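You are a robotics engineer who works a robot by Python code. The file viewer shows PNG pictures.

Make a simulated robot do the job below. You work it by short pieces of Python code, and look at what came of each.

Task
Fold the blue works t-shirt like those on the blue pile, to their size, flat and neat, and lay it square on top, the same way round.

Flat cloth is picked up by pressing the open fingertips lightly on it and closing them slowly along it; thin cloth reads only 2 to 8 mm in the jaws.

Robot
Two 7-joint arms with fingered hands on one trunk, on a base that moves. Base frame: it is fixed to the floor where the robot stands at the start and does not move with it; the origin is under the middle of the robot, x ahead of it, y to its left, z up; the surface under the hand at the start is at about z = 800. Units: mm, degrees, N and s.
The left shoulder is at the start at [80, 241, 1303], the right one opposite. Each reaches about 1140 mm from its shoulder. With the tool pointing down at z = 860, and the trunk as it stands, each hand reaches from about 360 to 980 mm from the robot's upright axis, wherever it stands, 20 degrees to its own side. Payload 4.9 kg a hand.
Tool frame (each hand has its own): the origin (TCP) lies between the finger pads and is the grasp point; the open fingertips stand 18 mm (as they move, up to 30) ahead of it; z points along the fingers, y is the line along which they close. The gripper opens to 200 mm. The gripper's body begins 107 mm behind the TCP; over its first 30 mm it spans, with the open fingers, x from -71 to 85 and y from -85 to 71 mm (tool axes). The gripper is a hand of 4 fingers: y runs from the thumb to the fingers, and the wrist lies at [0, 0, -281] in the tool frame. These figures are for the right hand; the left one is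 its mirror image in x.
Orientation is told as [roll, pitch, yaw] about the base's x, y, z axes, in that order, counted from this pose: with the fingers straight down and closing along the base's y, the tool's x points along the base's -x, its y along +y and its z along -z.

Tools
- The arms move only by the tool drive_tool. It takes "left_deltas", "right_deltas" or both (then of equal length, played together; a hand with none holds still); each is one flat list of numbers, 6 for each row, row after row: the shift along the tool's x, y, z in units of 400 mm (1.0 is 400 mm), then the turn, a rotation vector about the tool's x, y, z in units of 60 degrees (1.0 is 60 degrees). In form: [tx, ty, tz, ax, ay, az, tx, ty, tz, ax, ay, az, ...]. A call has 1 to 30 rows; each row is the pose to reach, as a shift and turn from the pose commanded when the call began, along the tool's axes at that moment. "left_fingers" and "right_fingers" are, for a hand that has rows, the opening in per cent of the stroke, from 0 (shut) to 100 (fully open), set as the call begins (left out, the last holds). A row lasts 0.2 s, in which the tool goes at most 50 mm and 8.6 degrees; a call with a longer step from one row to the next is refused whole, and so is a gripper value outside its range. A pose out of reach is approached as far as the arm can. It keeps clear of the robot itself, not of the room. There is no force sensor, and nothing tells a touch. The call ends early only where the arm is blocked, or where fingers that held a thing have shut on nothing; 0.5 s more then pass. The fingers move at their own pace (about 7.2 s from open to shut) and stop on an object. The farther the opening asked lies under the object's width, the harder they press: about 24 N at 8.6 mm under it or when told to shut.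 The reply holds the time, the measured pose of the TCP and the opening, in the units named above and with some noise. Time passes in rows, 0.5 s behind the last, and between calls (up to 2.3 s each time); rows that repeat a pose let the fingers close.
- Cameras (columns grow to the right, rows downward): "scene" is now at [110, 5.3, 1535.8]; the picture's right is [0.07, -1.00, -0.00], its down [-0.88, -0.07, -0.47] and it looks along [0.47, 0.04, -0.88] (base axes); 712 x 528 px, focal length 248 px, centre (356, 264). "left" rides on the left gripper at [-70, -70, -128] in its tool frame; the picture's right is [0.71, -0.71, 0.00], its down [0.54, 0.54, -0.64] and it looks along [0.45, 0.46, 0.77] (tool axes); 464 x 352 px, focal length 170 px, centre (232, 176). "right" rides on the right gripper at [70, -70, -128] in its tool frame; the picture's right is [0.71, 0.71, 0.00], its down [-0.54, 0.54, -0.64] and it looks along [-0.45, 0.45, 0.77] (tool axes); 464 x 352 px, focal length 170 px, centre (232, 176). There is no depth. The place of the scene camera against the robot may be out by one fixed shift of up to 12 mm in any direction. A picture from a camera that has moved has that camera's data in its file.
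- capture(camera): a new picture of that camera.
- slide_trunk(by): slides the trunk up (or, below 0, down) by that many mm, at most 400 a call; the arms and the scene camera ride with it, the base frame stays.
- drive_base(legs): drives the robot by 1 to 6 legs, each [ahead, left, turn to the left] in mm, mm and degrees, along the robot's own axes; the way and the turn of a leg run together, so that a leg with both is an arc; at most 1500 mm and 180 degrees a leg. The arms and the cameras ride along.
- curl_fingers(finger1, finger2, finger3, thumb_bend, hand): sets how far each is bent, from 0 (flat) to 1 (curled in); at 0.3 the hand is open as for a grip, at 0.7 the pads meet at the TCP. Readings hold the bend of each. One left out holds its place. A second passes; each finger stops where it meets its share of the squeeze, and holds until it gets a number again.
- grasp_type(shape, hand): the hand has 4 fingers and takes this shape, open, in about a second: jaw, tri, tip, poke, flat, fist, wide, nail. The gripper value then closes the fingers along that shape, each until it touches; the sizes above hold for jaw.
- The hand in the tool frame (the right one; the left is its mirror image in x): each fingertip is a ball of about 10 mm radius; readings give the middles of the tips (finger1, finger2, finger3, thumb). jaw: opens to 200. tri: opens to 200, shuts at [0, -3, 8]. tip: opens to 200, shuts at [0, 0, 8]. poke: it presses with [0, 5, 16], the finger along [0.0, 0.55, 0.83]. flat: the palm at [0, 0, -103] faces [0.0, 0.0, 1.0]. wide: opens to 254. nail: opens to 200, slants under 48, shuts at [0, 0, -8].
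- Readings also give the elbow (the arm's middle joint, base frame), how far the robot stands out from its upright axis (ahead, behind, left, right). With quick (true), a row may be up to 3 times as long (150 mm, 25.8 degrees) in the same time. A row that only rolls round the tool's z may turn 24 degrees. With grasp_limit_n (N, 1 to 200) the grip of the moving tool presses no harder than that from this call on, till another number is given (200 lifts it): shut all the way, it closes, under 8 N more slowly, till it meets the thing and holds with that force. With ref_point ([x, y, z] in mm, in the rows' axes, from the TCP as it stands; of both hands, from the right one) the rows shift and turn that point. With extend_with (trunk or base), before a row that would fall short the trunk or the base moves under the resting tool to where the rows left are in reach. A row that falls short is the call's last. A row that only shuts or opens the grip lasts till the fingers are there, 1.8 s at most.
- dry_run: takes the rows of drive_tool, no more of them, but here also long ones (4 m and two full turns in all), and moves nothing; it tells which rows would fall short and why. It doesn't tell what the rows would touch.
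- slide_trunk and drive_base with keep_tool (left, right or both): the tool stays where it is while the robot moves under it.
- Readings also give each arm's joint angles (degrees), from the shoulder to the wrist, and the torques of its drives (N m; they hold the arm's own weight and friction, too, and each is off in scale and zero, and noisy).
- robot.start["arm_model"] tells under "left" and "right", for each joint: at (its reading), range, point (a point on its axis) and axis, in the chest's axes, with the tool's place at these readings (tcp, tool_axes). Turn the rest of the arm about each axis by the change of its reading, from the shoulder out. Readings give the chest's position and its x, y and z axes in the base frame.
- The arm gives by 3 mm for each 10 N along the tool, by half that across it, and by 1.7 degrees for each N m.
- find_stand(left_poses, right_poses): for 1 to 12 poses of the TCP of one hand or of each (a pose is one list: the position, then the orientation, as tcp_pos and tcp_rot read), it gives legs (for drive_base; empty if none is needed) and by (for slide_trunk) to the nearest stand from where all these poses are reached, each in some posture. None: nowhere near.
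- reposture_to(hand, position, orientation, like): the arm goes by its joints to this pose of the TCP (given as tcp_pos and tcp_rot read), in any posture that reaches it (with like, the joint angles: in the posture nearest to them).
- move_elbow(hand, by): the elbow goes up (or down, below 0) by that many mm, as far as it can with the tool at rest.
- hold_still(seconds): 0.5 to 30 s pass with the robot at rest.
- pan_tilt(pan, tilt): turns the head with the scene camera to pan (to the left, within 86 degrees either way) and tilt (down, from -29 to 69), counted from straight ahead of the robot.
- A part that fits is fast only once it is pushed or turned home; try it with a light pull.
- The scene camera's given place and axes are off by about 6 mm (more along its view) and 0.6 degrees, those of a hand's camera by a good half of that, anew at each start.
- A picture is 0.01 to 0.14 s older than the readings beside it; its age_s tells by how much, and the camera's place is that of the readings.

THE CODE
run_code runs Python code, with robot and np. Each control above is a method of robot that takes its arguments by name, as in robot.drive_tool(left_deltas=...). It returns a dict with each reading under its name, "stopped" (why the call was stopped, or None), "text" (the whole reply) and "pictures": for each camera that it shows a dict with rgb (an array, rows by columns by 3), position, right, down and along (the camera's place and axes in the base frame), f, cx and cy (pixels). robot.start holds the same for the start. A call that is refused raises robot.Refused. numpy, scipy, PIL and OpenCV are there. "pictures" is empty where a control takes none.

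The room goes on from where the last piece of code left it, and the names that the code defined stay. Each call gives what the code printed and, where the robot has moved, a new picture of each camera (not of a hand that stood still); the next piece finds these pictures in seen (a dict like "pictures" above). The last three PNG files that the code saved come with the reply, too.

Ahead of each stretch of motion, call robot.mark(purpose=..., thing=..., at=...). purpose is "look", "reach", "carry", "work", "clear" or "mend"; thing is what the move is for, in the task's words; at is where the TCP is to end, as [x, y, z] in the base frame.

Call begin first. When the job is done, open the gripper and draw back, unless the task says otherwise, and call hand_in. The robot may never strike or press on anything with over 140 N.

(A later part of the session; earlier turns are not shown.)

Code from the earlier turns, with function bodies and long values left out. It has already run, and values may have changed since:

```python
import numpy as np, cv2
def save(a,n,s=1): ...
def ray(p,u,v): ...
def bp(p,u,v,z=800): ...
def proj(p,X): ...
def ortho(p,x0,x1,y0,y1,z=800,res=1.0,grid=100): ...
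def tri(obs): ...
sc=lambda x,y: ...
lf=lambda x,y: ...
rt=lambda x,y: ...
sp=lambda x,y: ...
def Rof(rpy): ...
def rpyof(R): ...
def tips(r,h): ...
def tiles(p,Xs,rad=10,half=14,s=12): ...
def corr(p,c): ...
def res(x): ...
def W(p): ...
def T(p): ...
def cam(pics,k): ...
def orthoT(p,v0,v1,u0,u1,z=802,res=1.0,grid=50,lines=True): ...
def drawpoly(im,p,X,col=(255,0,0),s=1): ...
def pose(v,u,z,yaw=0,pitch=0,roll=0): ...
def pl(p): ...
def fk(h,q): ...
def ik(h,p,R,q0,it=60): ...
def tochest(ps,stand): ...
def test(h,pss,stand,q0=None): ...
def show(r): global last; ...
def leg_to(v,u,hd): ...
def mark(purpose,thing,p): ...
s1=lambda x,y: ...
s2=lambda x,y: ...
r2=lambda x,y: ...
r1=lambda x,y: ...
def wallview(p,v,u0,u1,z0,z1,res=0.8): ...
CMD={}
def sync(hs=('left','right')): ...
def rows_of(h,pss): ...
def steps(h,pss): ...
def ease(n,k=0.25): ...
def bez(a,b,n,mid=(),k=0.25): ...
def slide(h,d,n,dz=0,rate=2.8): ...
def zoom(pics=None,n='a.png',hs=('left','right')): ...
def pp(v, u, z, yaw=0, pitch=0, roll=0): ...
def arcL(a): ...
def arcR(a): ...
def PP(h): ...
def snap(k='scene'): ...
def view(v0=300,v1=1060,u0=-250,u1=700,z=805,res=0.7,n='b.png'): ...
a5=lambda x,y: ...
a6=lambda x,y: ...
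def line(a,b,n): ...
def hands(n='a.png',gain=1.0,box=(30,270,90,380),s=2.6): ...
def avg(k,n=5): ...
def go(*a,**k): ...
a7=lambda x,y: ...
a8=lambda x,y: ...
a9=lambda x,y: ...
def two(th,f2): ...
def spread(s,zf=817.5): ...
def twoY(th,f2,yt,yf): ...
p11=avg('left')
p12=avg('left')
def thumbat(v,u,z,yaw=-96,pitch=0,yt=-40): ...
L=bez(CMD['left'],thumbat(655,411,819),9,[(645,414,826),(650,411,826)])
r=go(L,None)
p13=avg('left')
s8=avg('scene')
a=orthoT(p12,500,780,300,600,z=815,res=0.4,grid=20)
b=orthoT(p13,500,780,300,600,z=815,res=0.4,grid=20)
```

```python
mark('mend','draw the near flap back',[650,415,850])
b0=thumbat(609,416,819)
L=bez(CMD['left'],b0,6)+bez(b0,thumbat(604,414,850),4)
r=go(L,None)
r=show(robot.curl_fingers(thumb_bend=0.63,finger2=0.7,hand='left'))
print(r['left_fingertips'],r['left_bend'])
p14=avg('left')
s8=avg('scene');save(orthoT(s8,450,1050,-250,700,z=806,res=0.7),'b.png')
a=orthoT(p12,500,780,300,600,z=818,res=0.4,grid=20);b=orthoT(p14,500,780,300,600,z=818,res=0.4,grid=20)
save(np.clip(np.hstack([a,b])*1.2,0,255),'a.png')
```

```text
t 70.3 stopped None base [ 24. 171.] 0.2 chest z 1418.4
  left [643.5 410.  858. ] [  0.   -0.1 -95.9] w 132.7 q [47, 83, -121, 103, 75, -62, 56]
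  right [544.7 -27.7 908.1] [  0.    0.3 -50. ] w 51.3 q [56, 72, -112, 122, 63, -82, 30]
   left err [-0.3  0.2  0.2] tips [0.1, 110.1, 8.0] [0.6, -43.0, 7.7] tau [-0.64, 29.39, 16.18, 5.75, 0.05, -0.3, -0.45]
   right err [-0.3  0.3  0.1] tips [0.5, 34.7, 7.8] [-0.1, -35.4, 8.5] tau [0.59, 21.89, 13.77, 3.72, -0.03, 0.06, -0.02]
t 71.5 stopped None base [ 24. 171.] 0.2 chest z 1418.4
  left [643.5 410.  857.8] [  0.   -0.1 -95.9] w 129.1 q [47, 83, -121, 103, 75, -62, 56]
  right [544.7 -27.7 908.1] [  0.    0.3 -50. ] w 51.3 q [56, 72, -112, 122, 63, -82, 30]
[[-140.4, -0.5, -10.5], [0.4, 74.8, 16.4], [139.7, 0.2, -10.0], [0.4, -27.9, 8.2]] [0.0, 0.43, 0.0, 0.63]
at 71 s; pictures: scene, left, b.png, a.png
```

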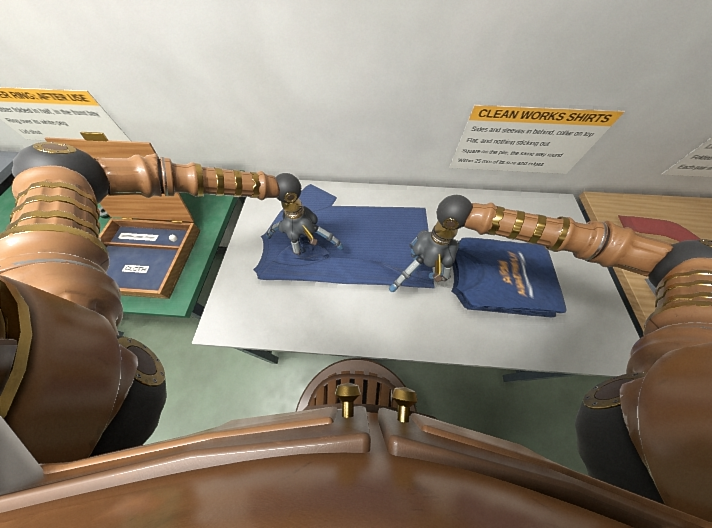

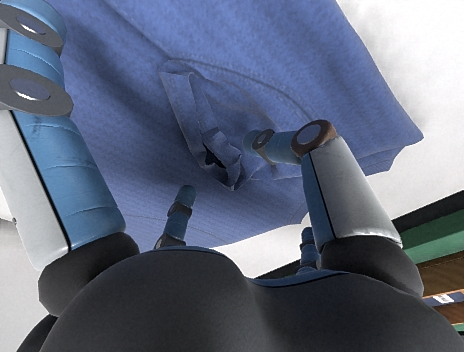

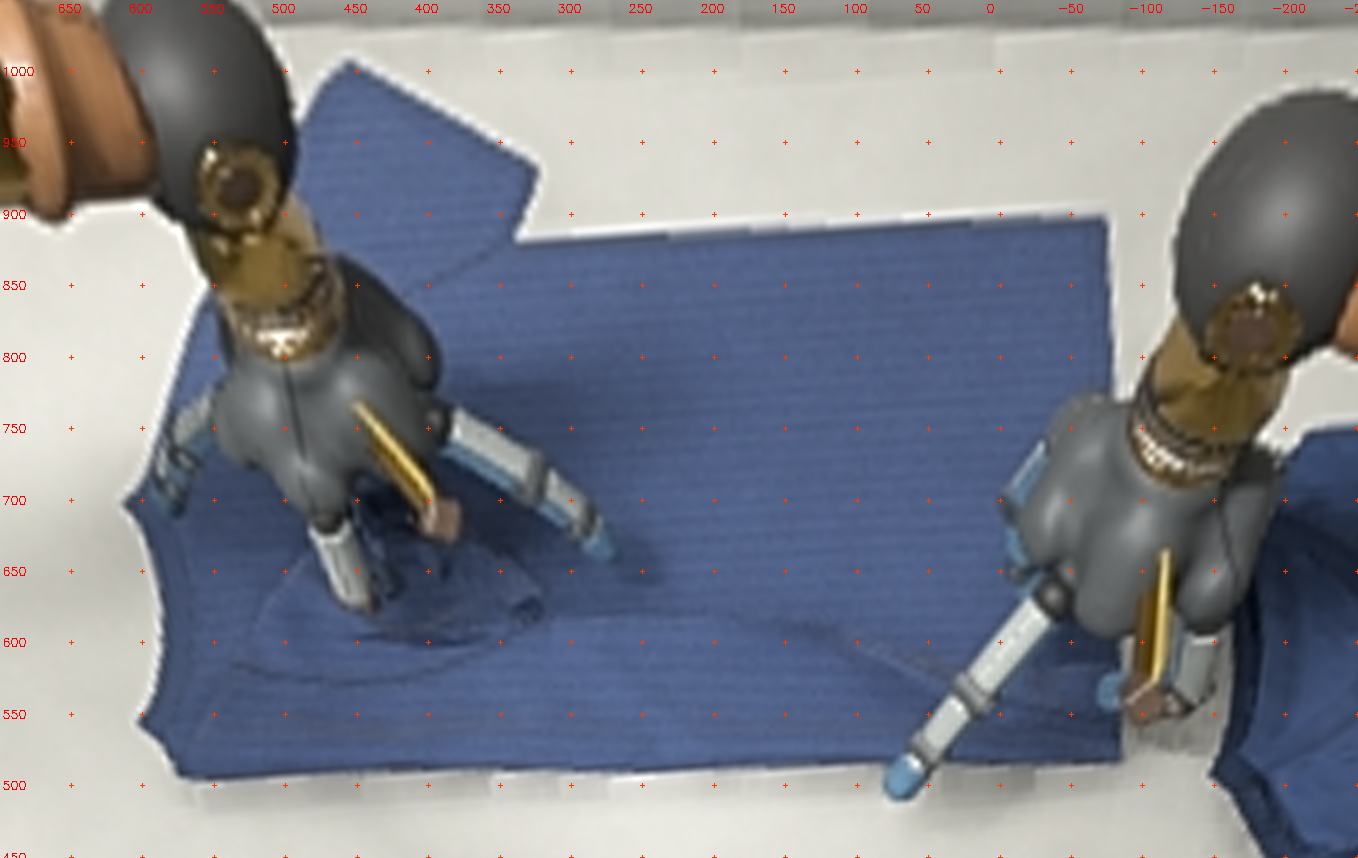

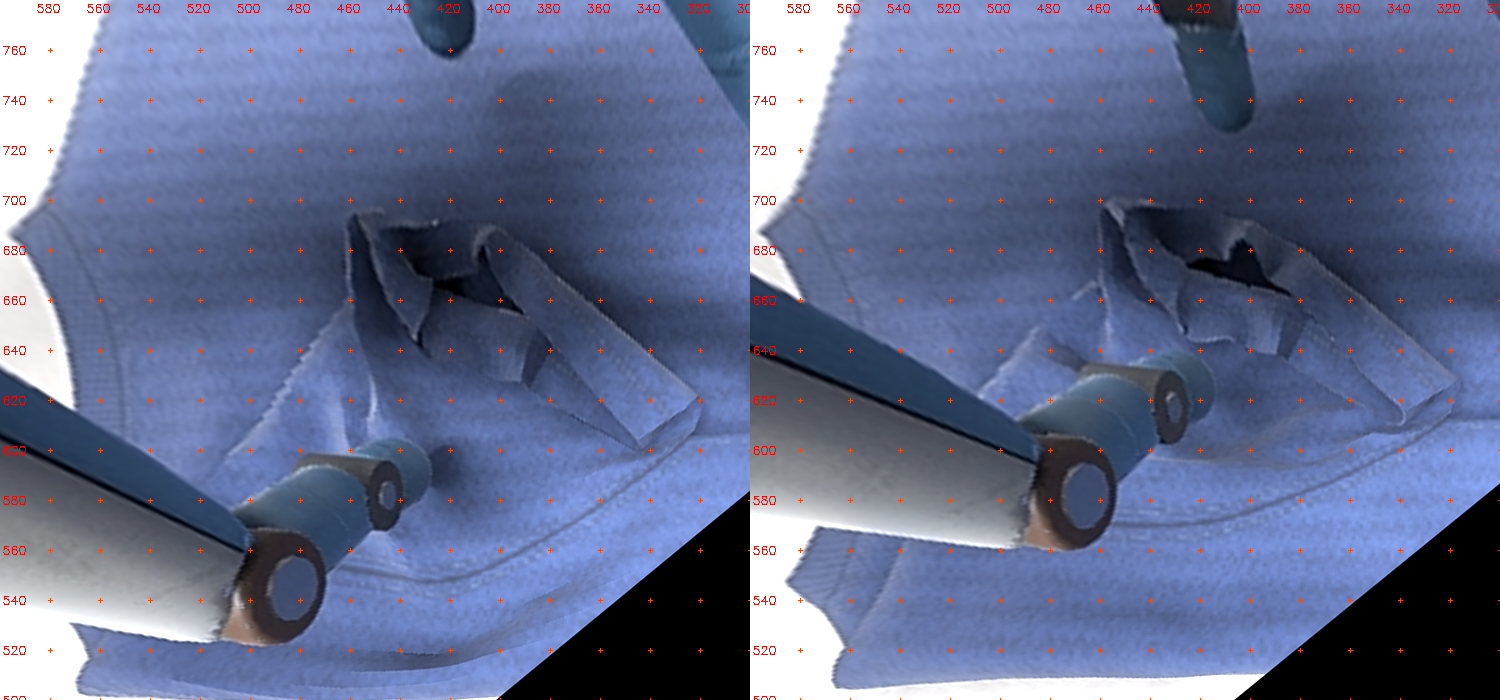

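```python
mark('mend','stroke the sleeve hem out flat',[643,405,823])
pB=twoY([615,411,813.3],[652.5,406,816.0],-28,10)
L=[CMD['left']]*2+bez(CMD['left'],pB,6)
r=go(L,None)
print(r['left_fingertips'],r['left_bend']);print(T(tips(r,'left')).round(1))
p15=avg('left');save(np.clip(p15['rgb'][0:260,80:380]*1.3,0,255),'a.png',4.5)
```

```text
t 73.6 stopped None base [ 24. 171.] 0.2 chest z 1417.2
  left [642.1 407.3 824.5] [  4.2   0.  -97.6] w 128.9 q [47, 81, -124, 103, 67, -57, 59]
  right [544.6 -27.8 908.1] [  0.1   0.3 -50. ] w 51.3 q [56, 72, -111, 122, 63, -82, 30]
   left err [ 0.  -0.1  1.4] tips [-0.3, 13.1, 9.1] [0.4, -27.9, 8.2] tau [-1.3, 28.11, 14.07, 6.36, 0.15, -0.23, -0.36]
   right err [-0.4  0.2  0.1] tips [0.5, 34.7, 7.8] [-0.1, -35.4, 8.5] tau [-0.11, 22.31, 14.52, 4.34, 0.13, 0.09, -0.12]
[[-140.4, -0.5, -10.5], [-0.3, 13.1, 9.1], [139.7, 0.2, -10.0], [0.4, -27.9, 8.2]] [0.0, 0.69, 0.0, 0.63]
[[622.2 268.3 834.9]
 [655.7 405.1 816.4]
 [660.2 545.8 834.5]
 [615.2 411.3 814.3]]
at 74 s; pictures: scene, left, a.png
```

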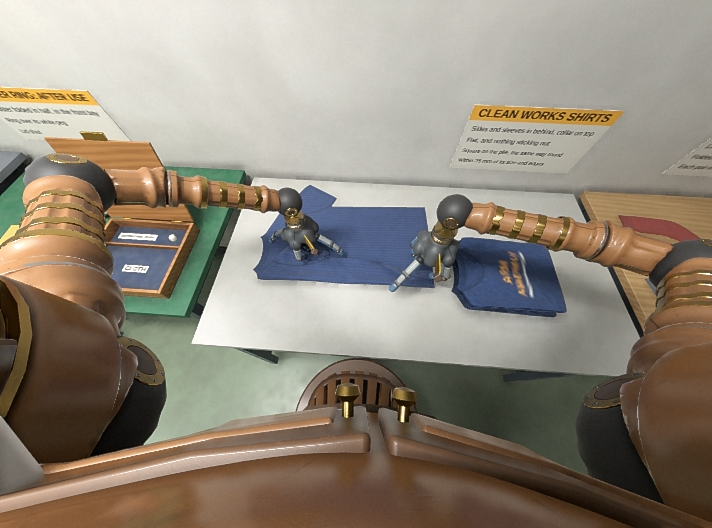

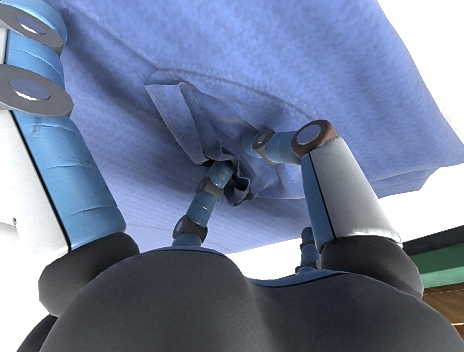

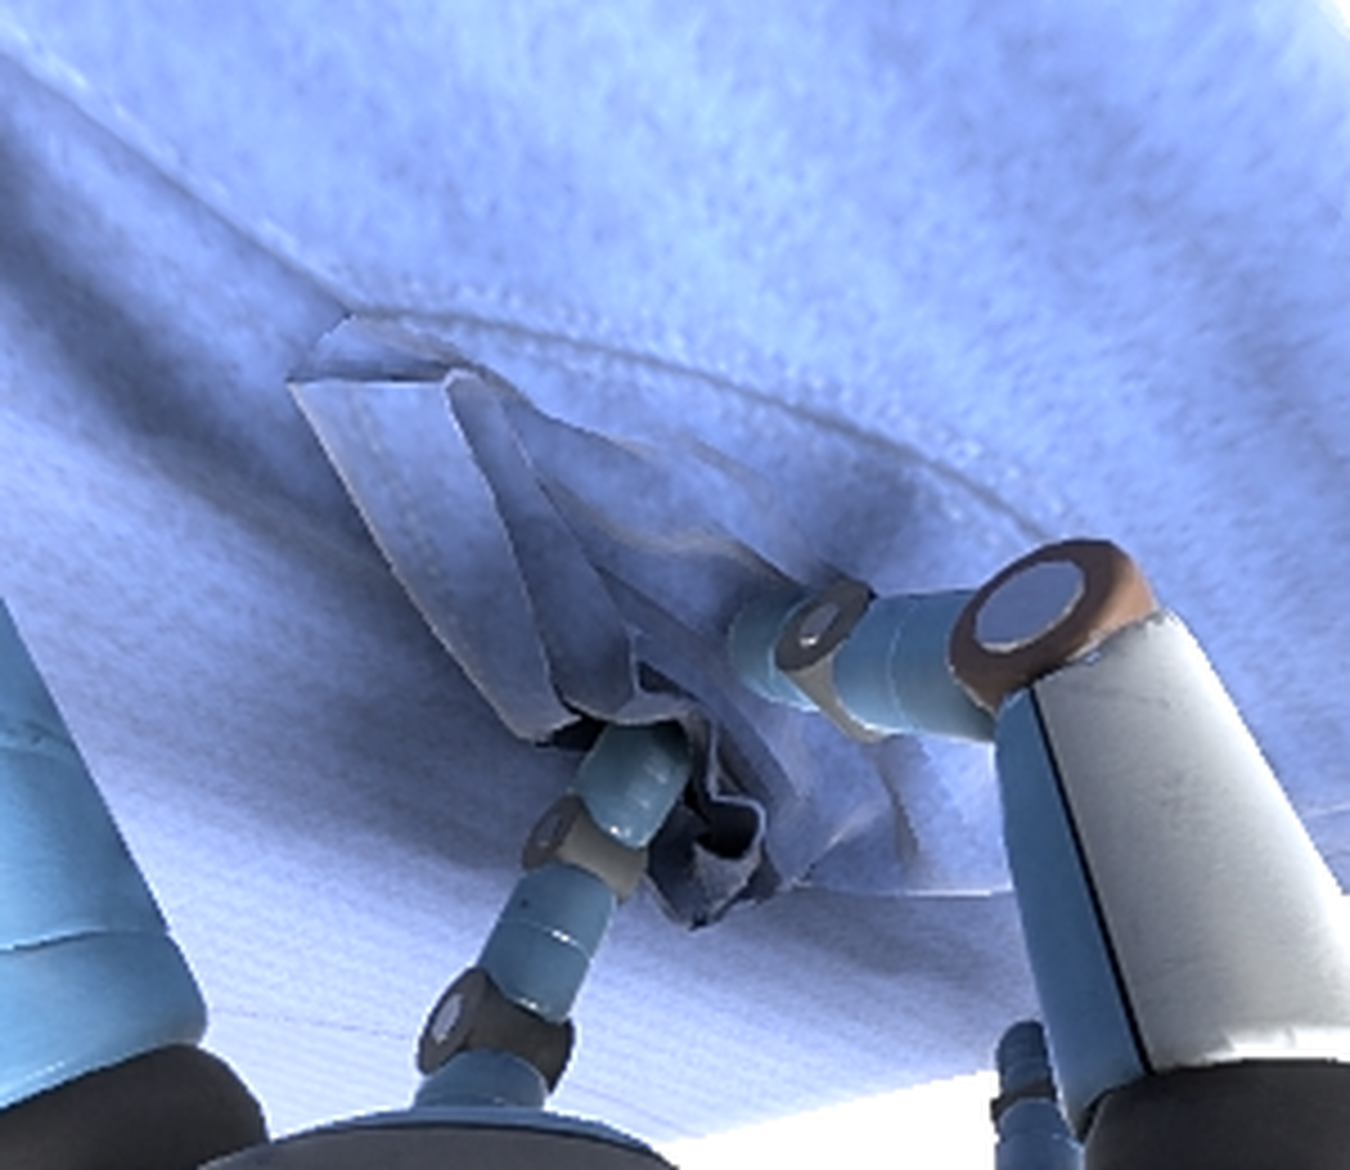

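```python
def bythumb(th,ang,tilt,yt=-28):
    p,R=pose(*th,yaw=-90+ang,pitch=-tilt);return p-R@[0,yt,8.2],R
pC=bythumb([615,411,812.8],-7.6,1.5)
r=go(line(CMD['left'],pC,2),None)
ims=[]
for b in (0.59,0.49):
    r=robot.curl_fingers(finger2=b,hand='left');print(T(tips(r,'left'))[[1,3]].round(1))
    ims.append(np.clip(snap('left')['rgb'][30:250,110:330]*1.3,0,255))
show(r);save(np.hstack(ims),'a.png',3.4)
```

```text
t 74.4 stopped None base [ 24. 171.] 0.2 chest z 1417.3
  left [643.  407.  823.2] [  1.5   0.3 -97.5] w 128.9 q [46, 81, -124, 101, 71, -59, 56]
  right [544.9 -28.  908. ] [  0.    0.3 -50. ] w 51.3 q [56, 72, -111, 122, 63, -82, 30]
   left err [ 0.4 -0.3  1.5] tips [0.3, 9.8, 8.9] [0.4, -27.9, 8.2] tau [-0.34, 27.93, 13.51, 5.69, 0.1, -0.28, -0.32]
   right err [-0.1  0.   0. ] tips [0.5, 34.7, 7.8] [-0.1, -35.4, 8.5] tau [0.68, 22.28, 14.44, 4.31, 0.05, 0.04, -0.1]
[[666.  403.4 816.5]
 [616.8 411.  814.6]]
[[703.1 399.2 815.6]
 [616.8 411.  814.5]]
t 77.3 stopped None base [ 24. 171.] 0.2 chest z 1417.2
  left [642.4 407.1 822.6] [  1.4   0.3 -97.5] w 128.8 q [46, 81, -124, 101, 71, -59, 56]
  right [544.7 -27.8 908.1] [  0.    0.3 -50. ] w 51.3 q [56, 72, -111, 122, 63, -82, 30]
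at 77 s; pictures: scene, a.png
```

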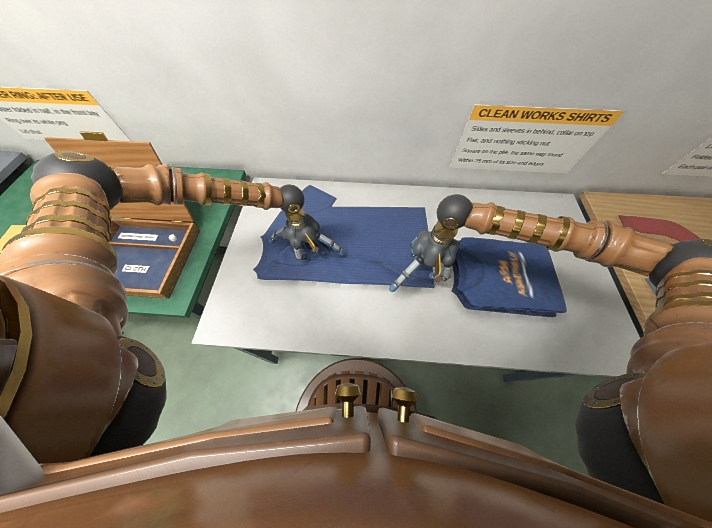

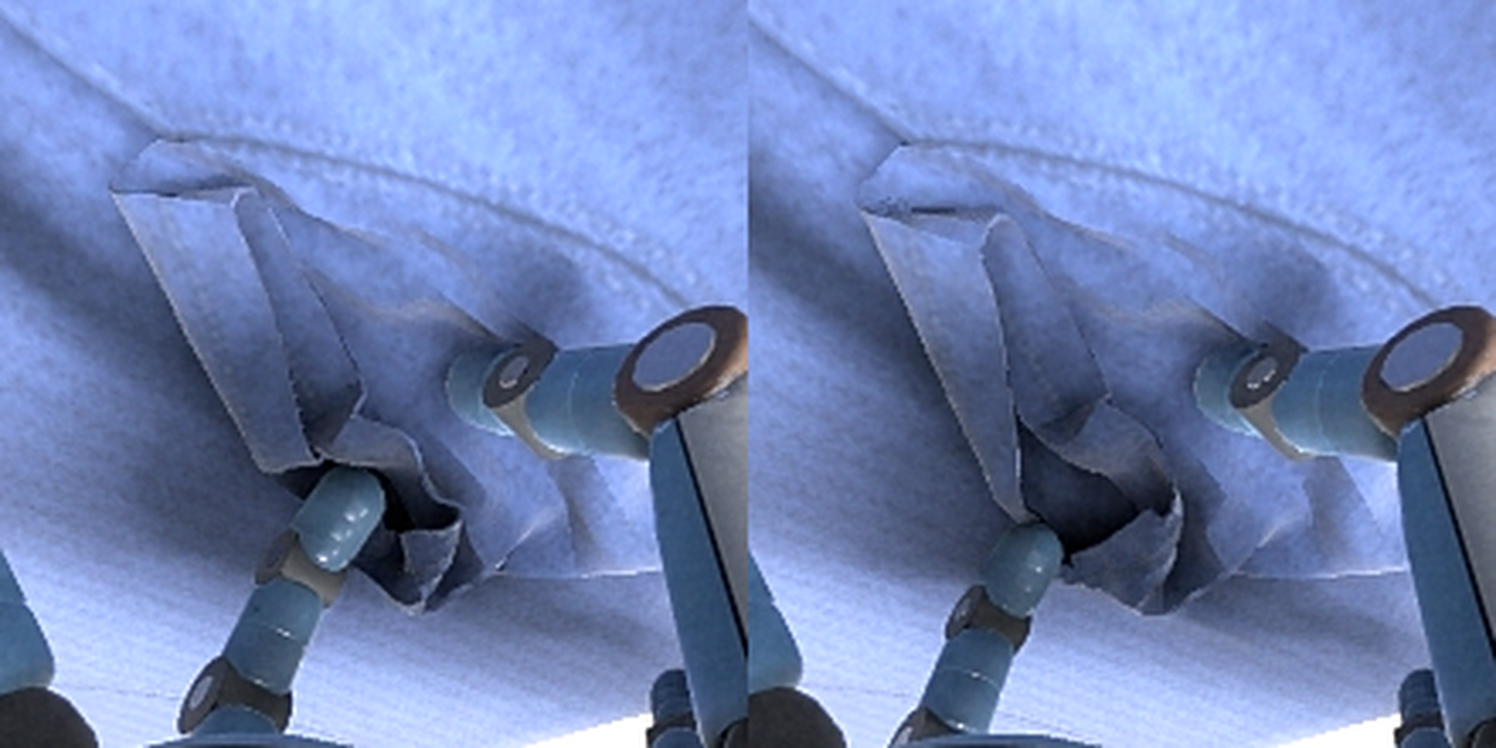

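```python
ims=[]
for b in (0.40,0.32):
    r=robot.curl_fingers(finger2=b,hand='left');print(T(tips(r,'left'))[[1,3]].round(1))
    ims.append(np.clip(snap('left')['rgb'][30:250,110:330]*1.3,0,255))
show(r);save(np.hstack(ims),'a.png',3.4)
p16=avg('left');save(np.clip(orthoT(p16,540,800,280,560,z=815,res=0.3,grid=20)*1.2,0,255),'b.png')
```

```text
[[725.5 395.6 816.4]
 [616.9 411.  814.5]]
[[743.5 393.7 816.8]
 [617.  411.1 814.6]]
t 79.8 stopped None base [ 24. 171.] 0.2 chest z 1417.2
  left [642.5 407.2 822.7] [  1.4   0.3 -97.6] w 128.8 q [46, 81, -124, 101, 71, -59, 56]
  right [544.7 -27.8 908.1] [  0.1   0.3 -50. ] w 51.3 q [56, 72, -111, 122, 63, -82, 30]
at 80 s; pictures: scene, a.png, b.png
```

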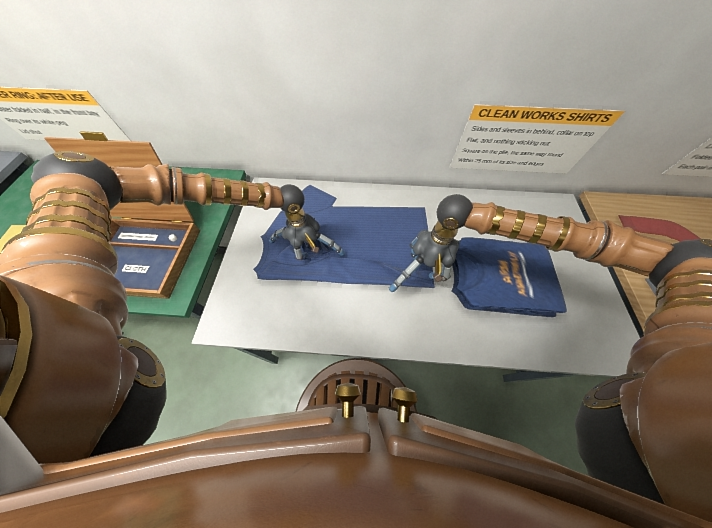

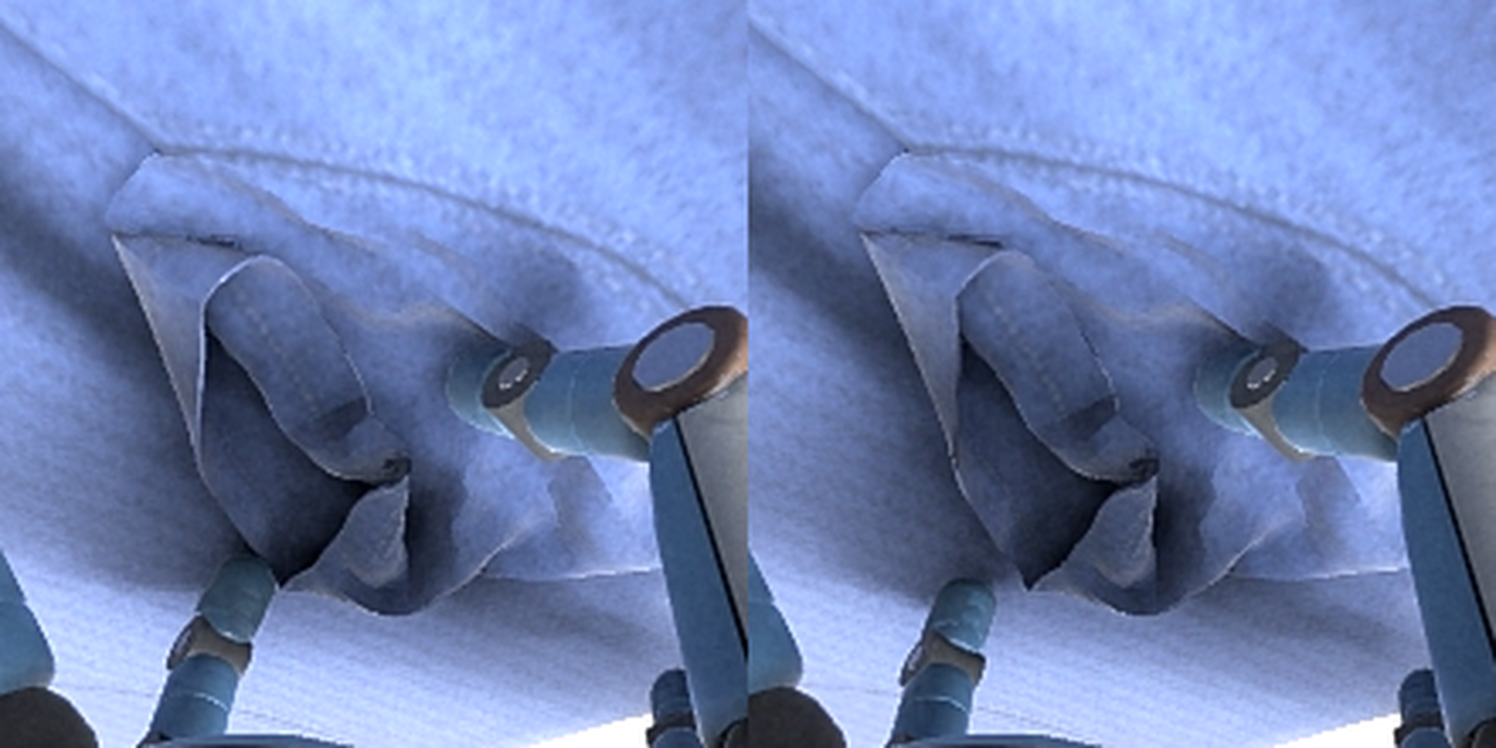

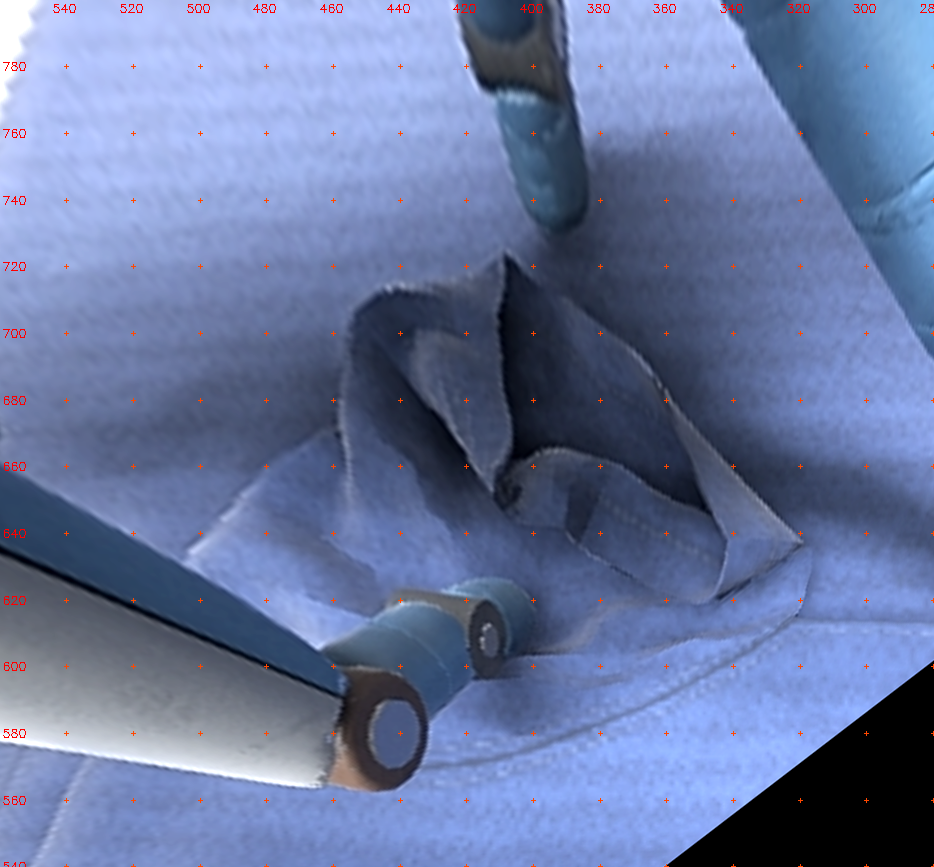

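```python
mark('mend','snagged tip of the near sleeve',[680,415,865])
u0=(CMD['left'][0]+[0,0,40],CMD['left'][1])
r=go(bez(CMD['left'],u0,4),None)
r=go(bez(CMD['left'],pp(678,415,862,yaw=-10),13),None,lf=36)
print(r['left_fingertips'],r['left_bend'])
p17=avg('left');save(np.clip(p17['rgb'][40:260,110:350]*1.3,0,255),'a.png',5)
a=orthoT(p16,580,780,300,520,z=820,res=0.3,grid=20);b=orthoT(p17,580,780,300,520,z=820,res=0.3,grid=20)
save(np.clip(np.hstack([a,b])*1.2,0,255),'b.png')
```

```text
t 81.0 stopped None base [ 24. 171.] 0.2 chest z 1418.3
  left [641.9 407.2 862.4] [  1.5   0.3 -97.6] w 129.0 q [47, 84, -122, 105, 73, -61, 57]
  right [544.7 -27.7 908. ] [  0.    0.3 -50. ] w 51.3 q [56, 72, -112, 122, 63, -82, 30]
   left err [-0.6 -0.1  0.7] tips [-0.5, 103.5, 9.1] [0.2, -27.1, 7.9] tau [-0.78, 28.34, 15.68, 5.78, 0.14, -0.37, -0.45]
   right err [-0.3  0.3  0. ] tips [0.5, 34.7, 7.8] [-0.1, -35.4, 8.5] tau [0.47, 22.14, 13.69, 4.74, -0.01, 0.1, 0.06]
t 84.1 stopped None base [ 24. 171.] 0.2 chest z 1416.6
  left [677.9 415.6 870.2] [-0.1  0.2 -9.8] w 34.2 q [49, 77, -112, 98, 73, -71, 135]
  right [544.7 -27.7 908.1] [  0.    0.3 -50. ] w 51.3 q [56, 72, -111, 122, 63, -82, 30]
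   left err [-0.1  0.6  0.2] tips [0.4, 26.7, 8.2] [0.2, -27.1, 7.9] tau [-0.98, 29.12, 17.21, 7.14, 0.12, -0.21, -0.47]
   right err [-0.3  0.3  0.1] tips [0.5, 34.7, 7.8] [-0.1, -35.4, 8.5] tau [0.41, 21.89, 13.9, 4.39, -0.01, 0.13, 0.01]
[[-145.9, 0.2, -12.8], [0.4, 26.7, 8.2], [142.6, -0.3, -9.4], [0.2, -27.1, 7.9]] [0.0, 0.63, 0.0, 0.63]
at 84 s; pictures: scene, left, a.png, b.png
```

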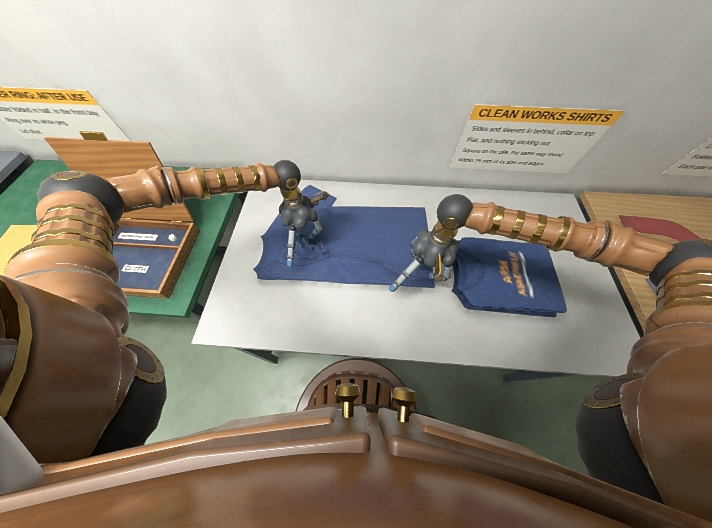

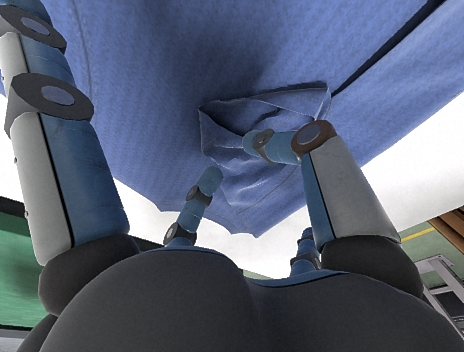

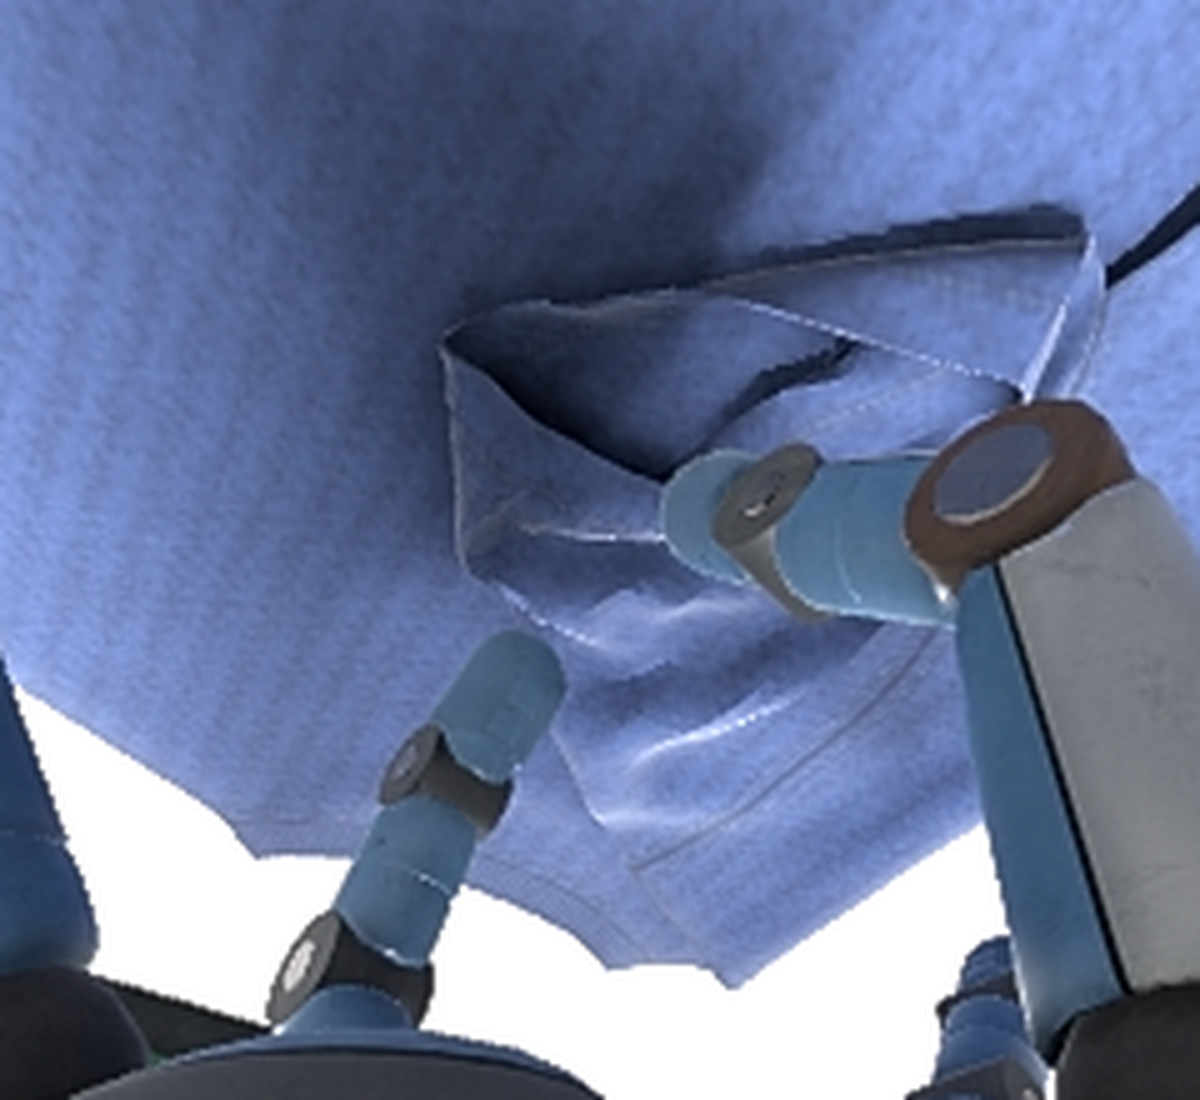

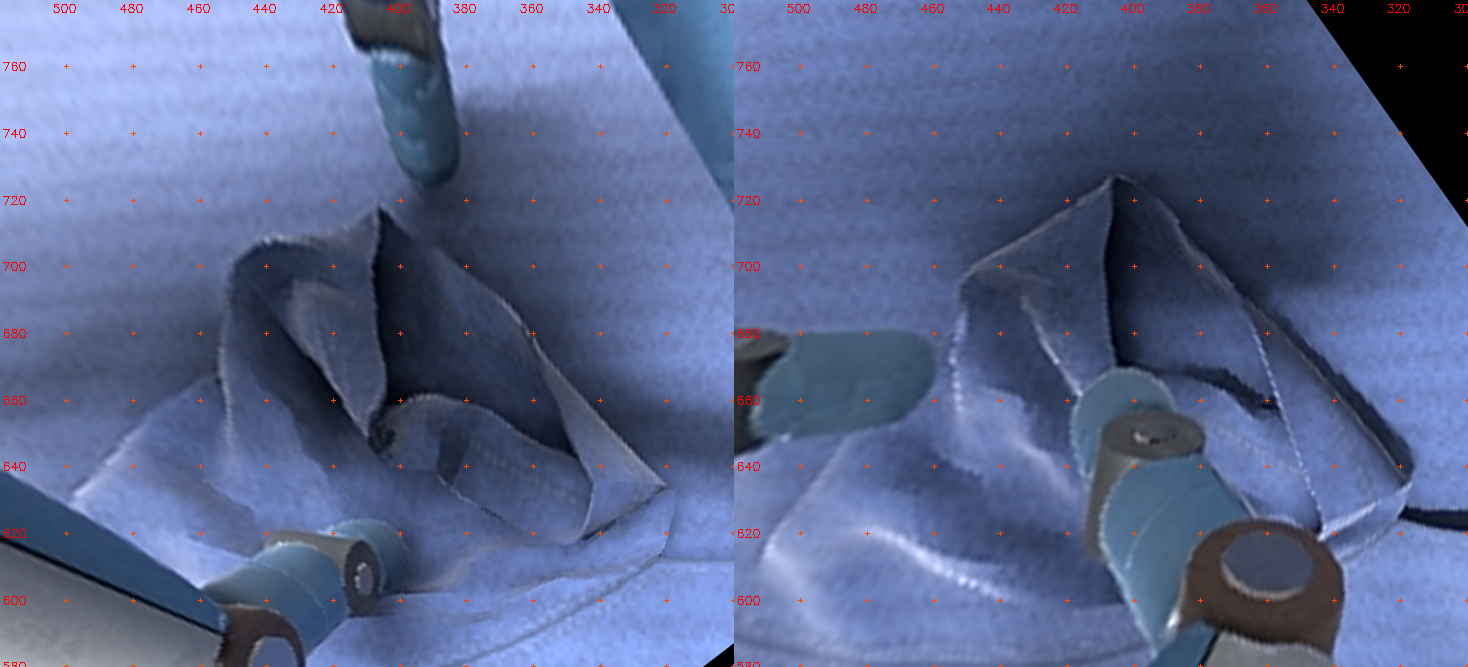

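```python
r=go(bez(CMD['left'],pp(680,417,822,yaw=-10),5),None)
a=np.clip(snap('left')['rgb'][60:260,130:330]*1.3,0,255)
r=go([CMD['left']]*8,None,lf=0,grasp_limit_n=8)
b=np.clip(avg('left')['rgb'][60:260,130:330]*1.3,0,255)
print(r['left_fingertips'],r['left_bend']);save(np.hstack([a,b]),'a.png',3.8)
```

```text
t 85.6 stopped None base [ 24. 171.] 0.2 chest z 1417.5
  left [679.5 416.7 830.3] [ -0.1   0.2 -10. ] w 34.3 q [48, 74, -114, 94, 71, -69, 134]
  right [544.7 -27.7 908.1] [  0.    0.3 -50. ] w 51.3 q [56, 72, -111, 122, 63, -82, 30]
   left err [-0.5 -0.3  0.3] tips [0.4, 26.7, 8.2] [0.2, -27.1, 7.9] tau [-0.54, 30.76, 15.88, 7.15, -0.1, -0.22, -0.39]
   right err [-0.3  0.3  0.1] tips [0.5, 34.7, 7.8] [-0.1, -35.4, 8.5] tau [0.52, 23.07, 14.7, 3.81, 0.05, 0.08, -0.04]
t 89.4 stopped None base [ 24. 171.] 0.2 chest z 1417.5
  left [679.5 416.5 830.4] [ -0.1   0.2 -10. ] w 0.0 q [48, 74, -114, 94, 71, -69, 134]
  right [544.7 -27.7 908.1] [  0.    0.3 -50. ] w 51.3 q [56, 72, -111, 122, 63, -82, 30]
   left err [-0.5 -0.5  0.4] tips [-0.4, 8.0, 11.8] [0.7, -9.8, 11.4] tau [-0.6, 29.9, 16.29, 7.49, -0.03, -0.17, -0.41]
   right err [-0.3  0.3  0.1] tips [0.5, 34.7, 7.8] [-0.1, -35.4, 8.5] tau [0.21, 21.69, 13.96, 4.46, 0.07, 0.12, -0.02]
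[[-116.5, -0.6, 6.0], [-0.4, 8.0, 11.8], [118.3, 1.2, 5.1], [0.7, -9.8, 11.4]] [0.26, 0.67, 0.24, 0.7]
at 89 s; pictures: scene, left, a.png
```

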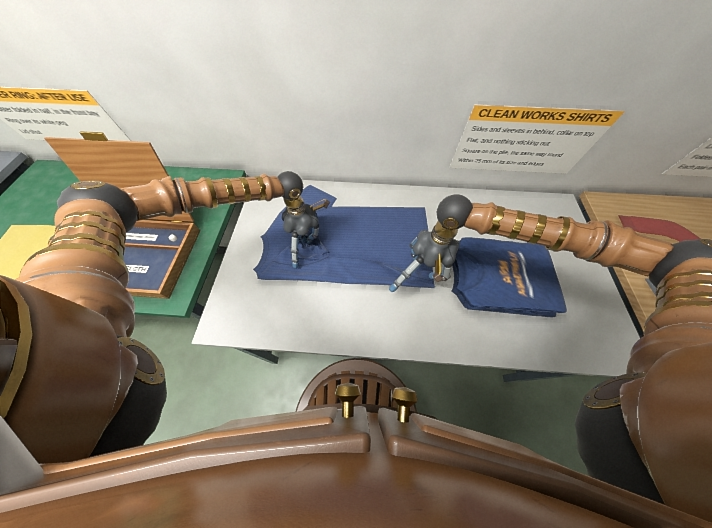

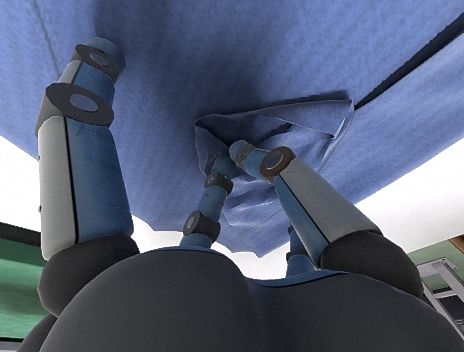

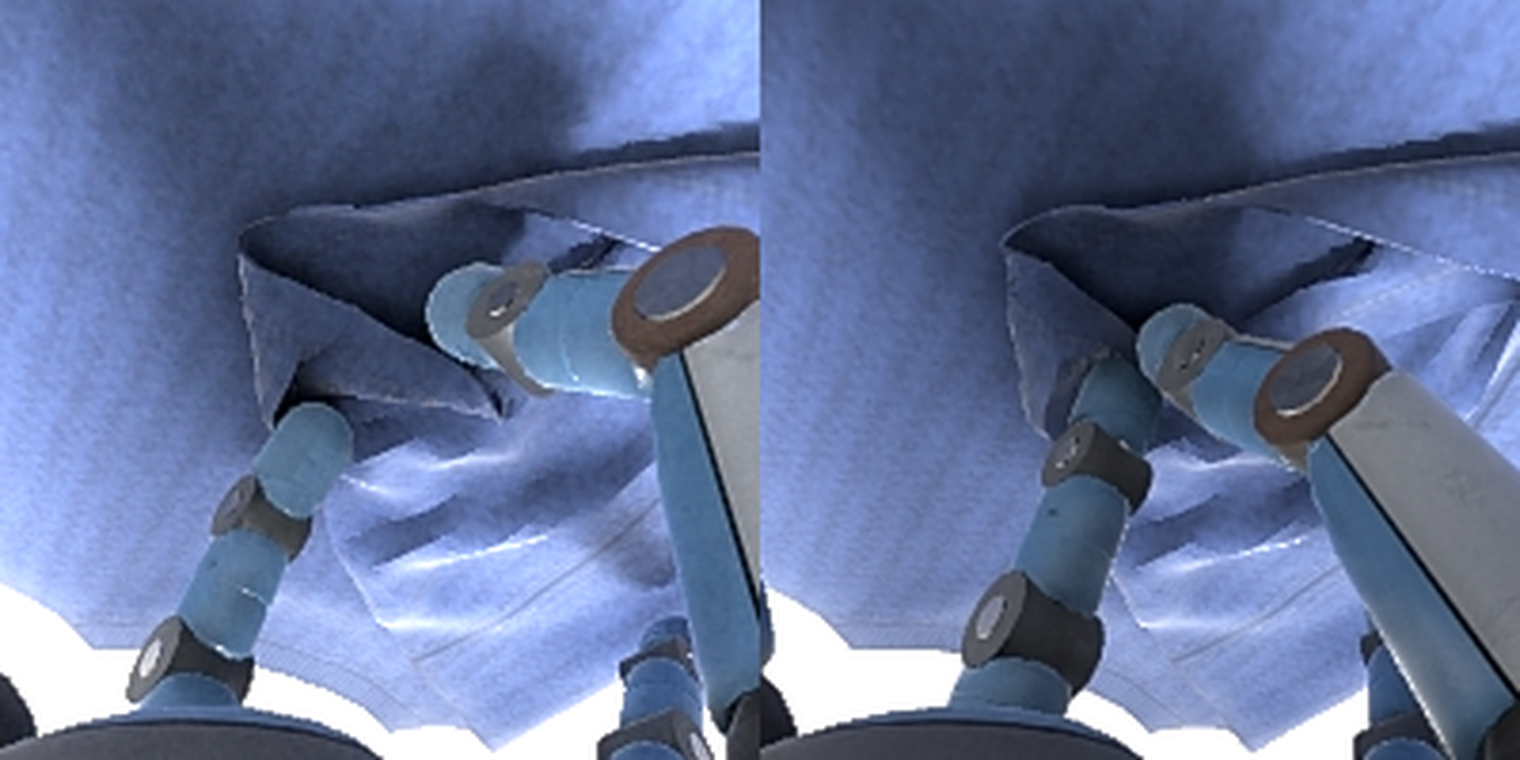

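```python
mark('mend','lift the near sleeve by its tip',[630,430,960])
r=go(bez(CMD['left'],pp(630,430,950,yaw=-10),10,[(682,420,890)]),None)
p18=avg('left');save(np.clip(p18['rgb'][40:300,90:370]*1.2,0,255),'a.png',4.5)
s8=avg('scene');save(s8['rgb'][170:310,230:390],'b.png',8)
```

```text
t 91.9 stopped None base [ 24. 171.] 0.2 chest z 1417.3
  left [629.7 430.4 957.5] [  0.   0. -10.] w 0.0 q [55, 83, -108, 112, 76, -76, 140]
  right [544.8 -27.6 908.1] [  0.    0.3 -50. ] w 51.3 q [56, 72, -111, 122, 63, -82, 30]
   left err [-0.3  0.4 -0.5] tips [-1.3, 8.0, 11.6] [-0.1, -11.4, 10.9] tau [-1.26, 28.53, 17.68, 7.03, 0.11, -0.33, -0.43]
   right err [-0.2  0.4  0.1] tips [0.5, 34.7, 7.8] [-0.1, -35.4, 8.5] tau [0.59, 21.81, 14.09, 4.53, 0.0, 0.03, -0.07]
at 96 s; pictures: scene, left, a.png, b.png
```

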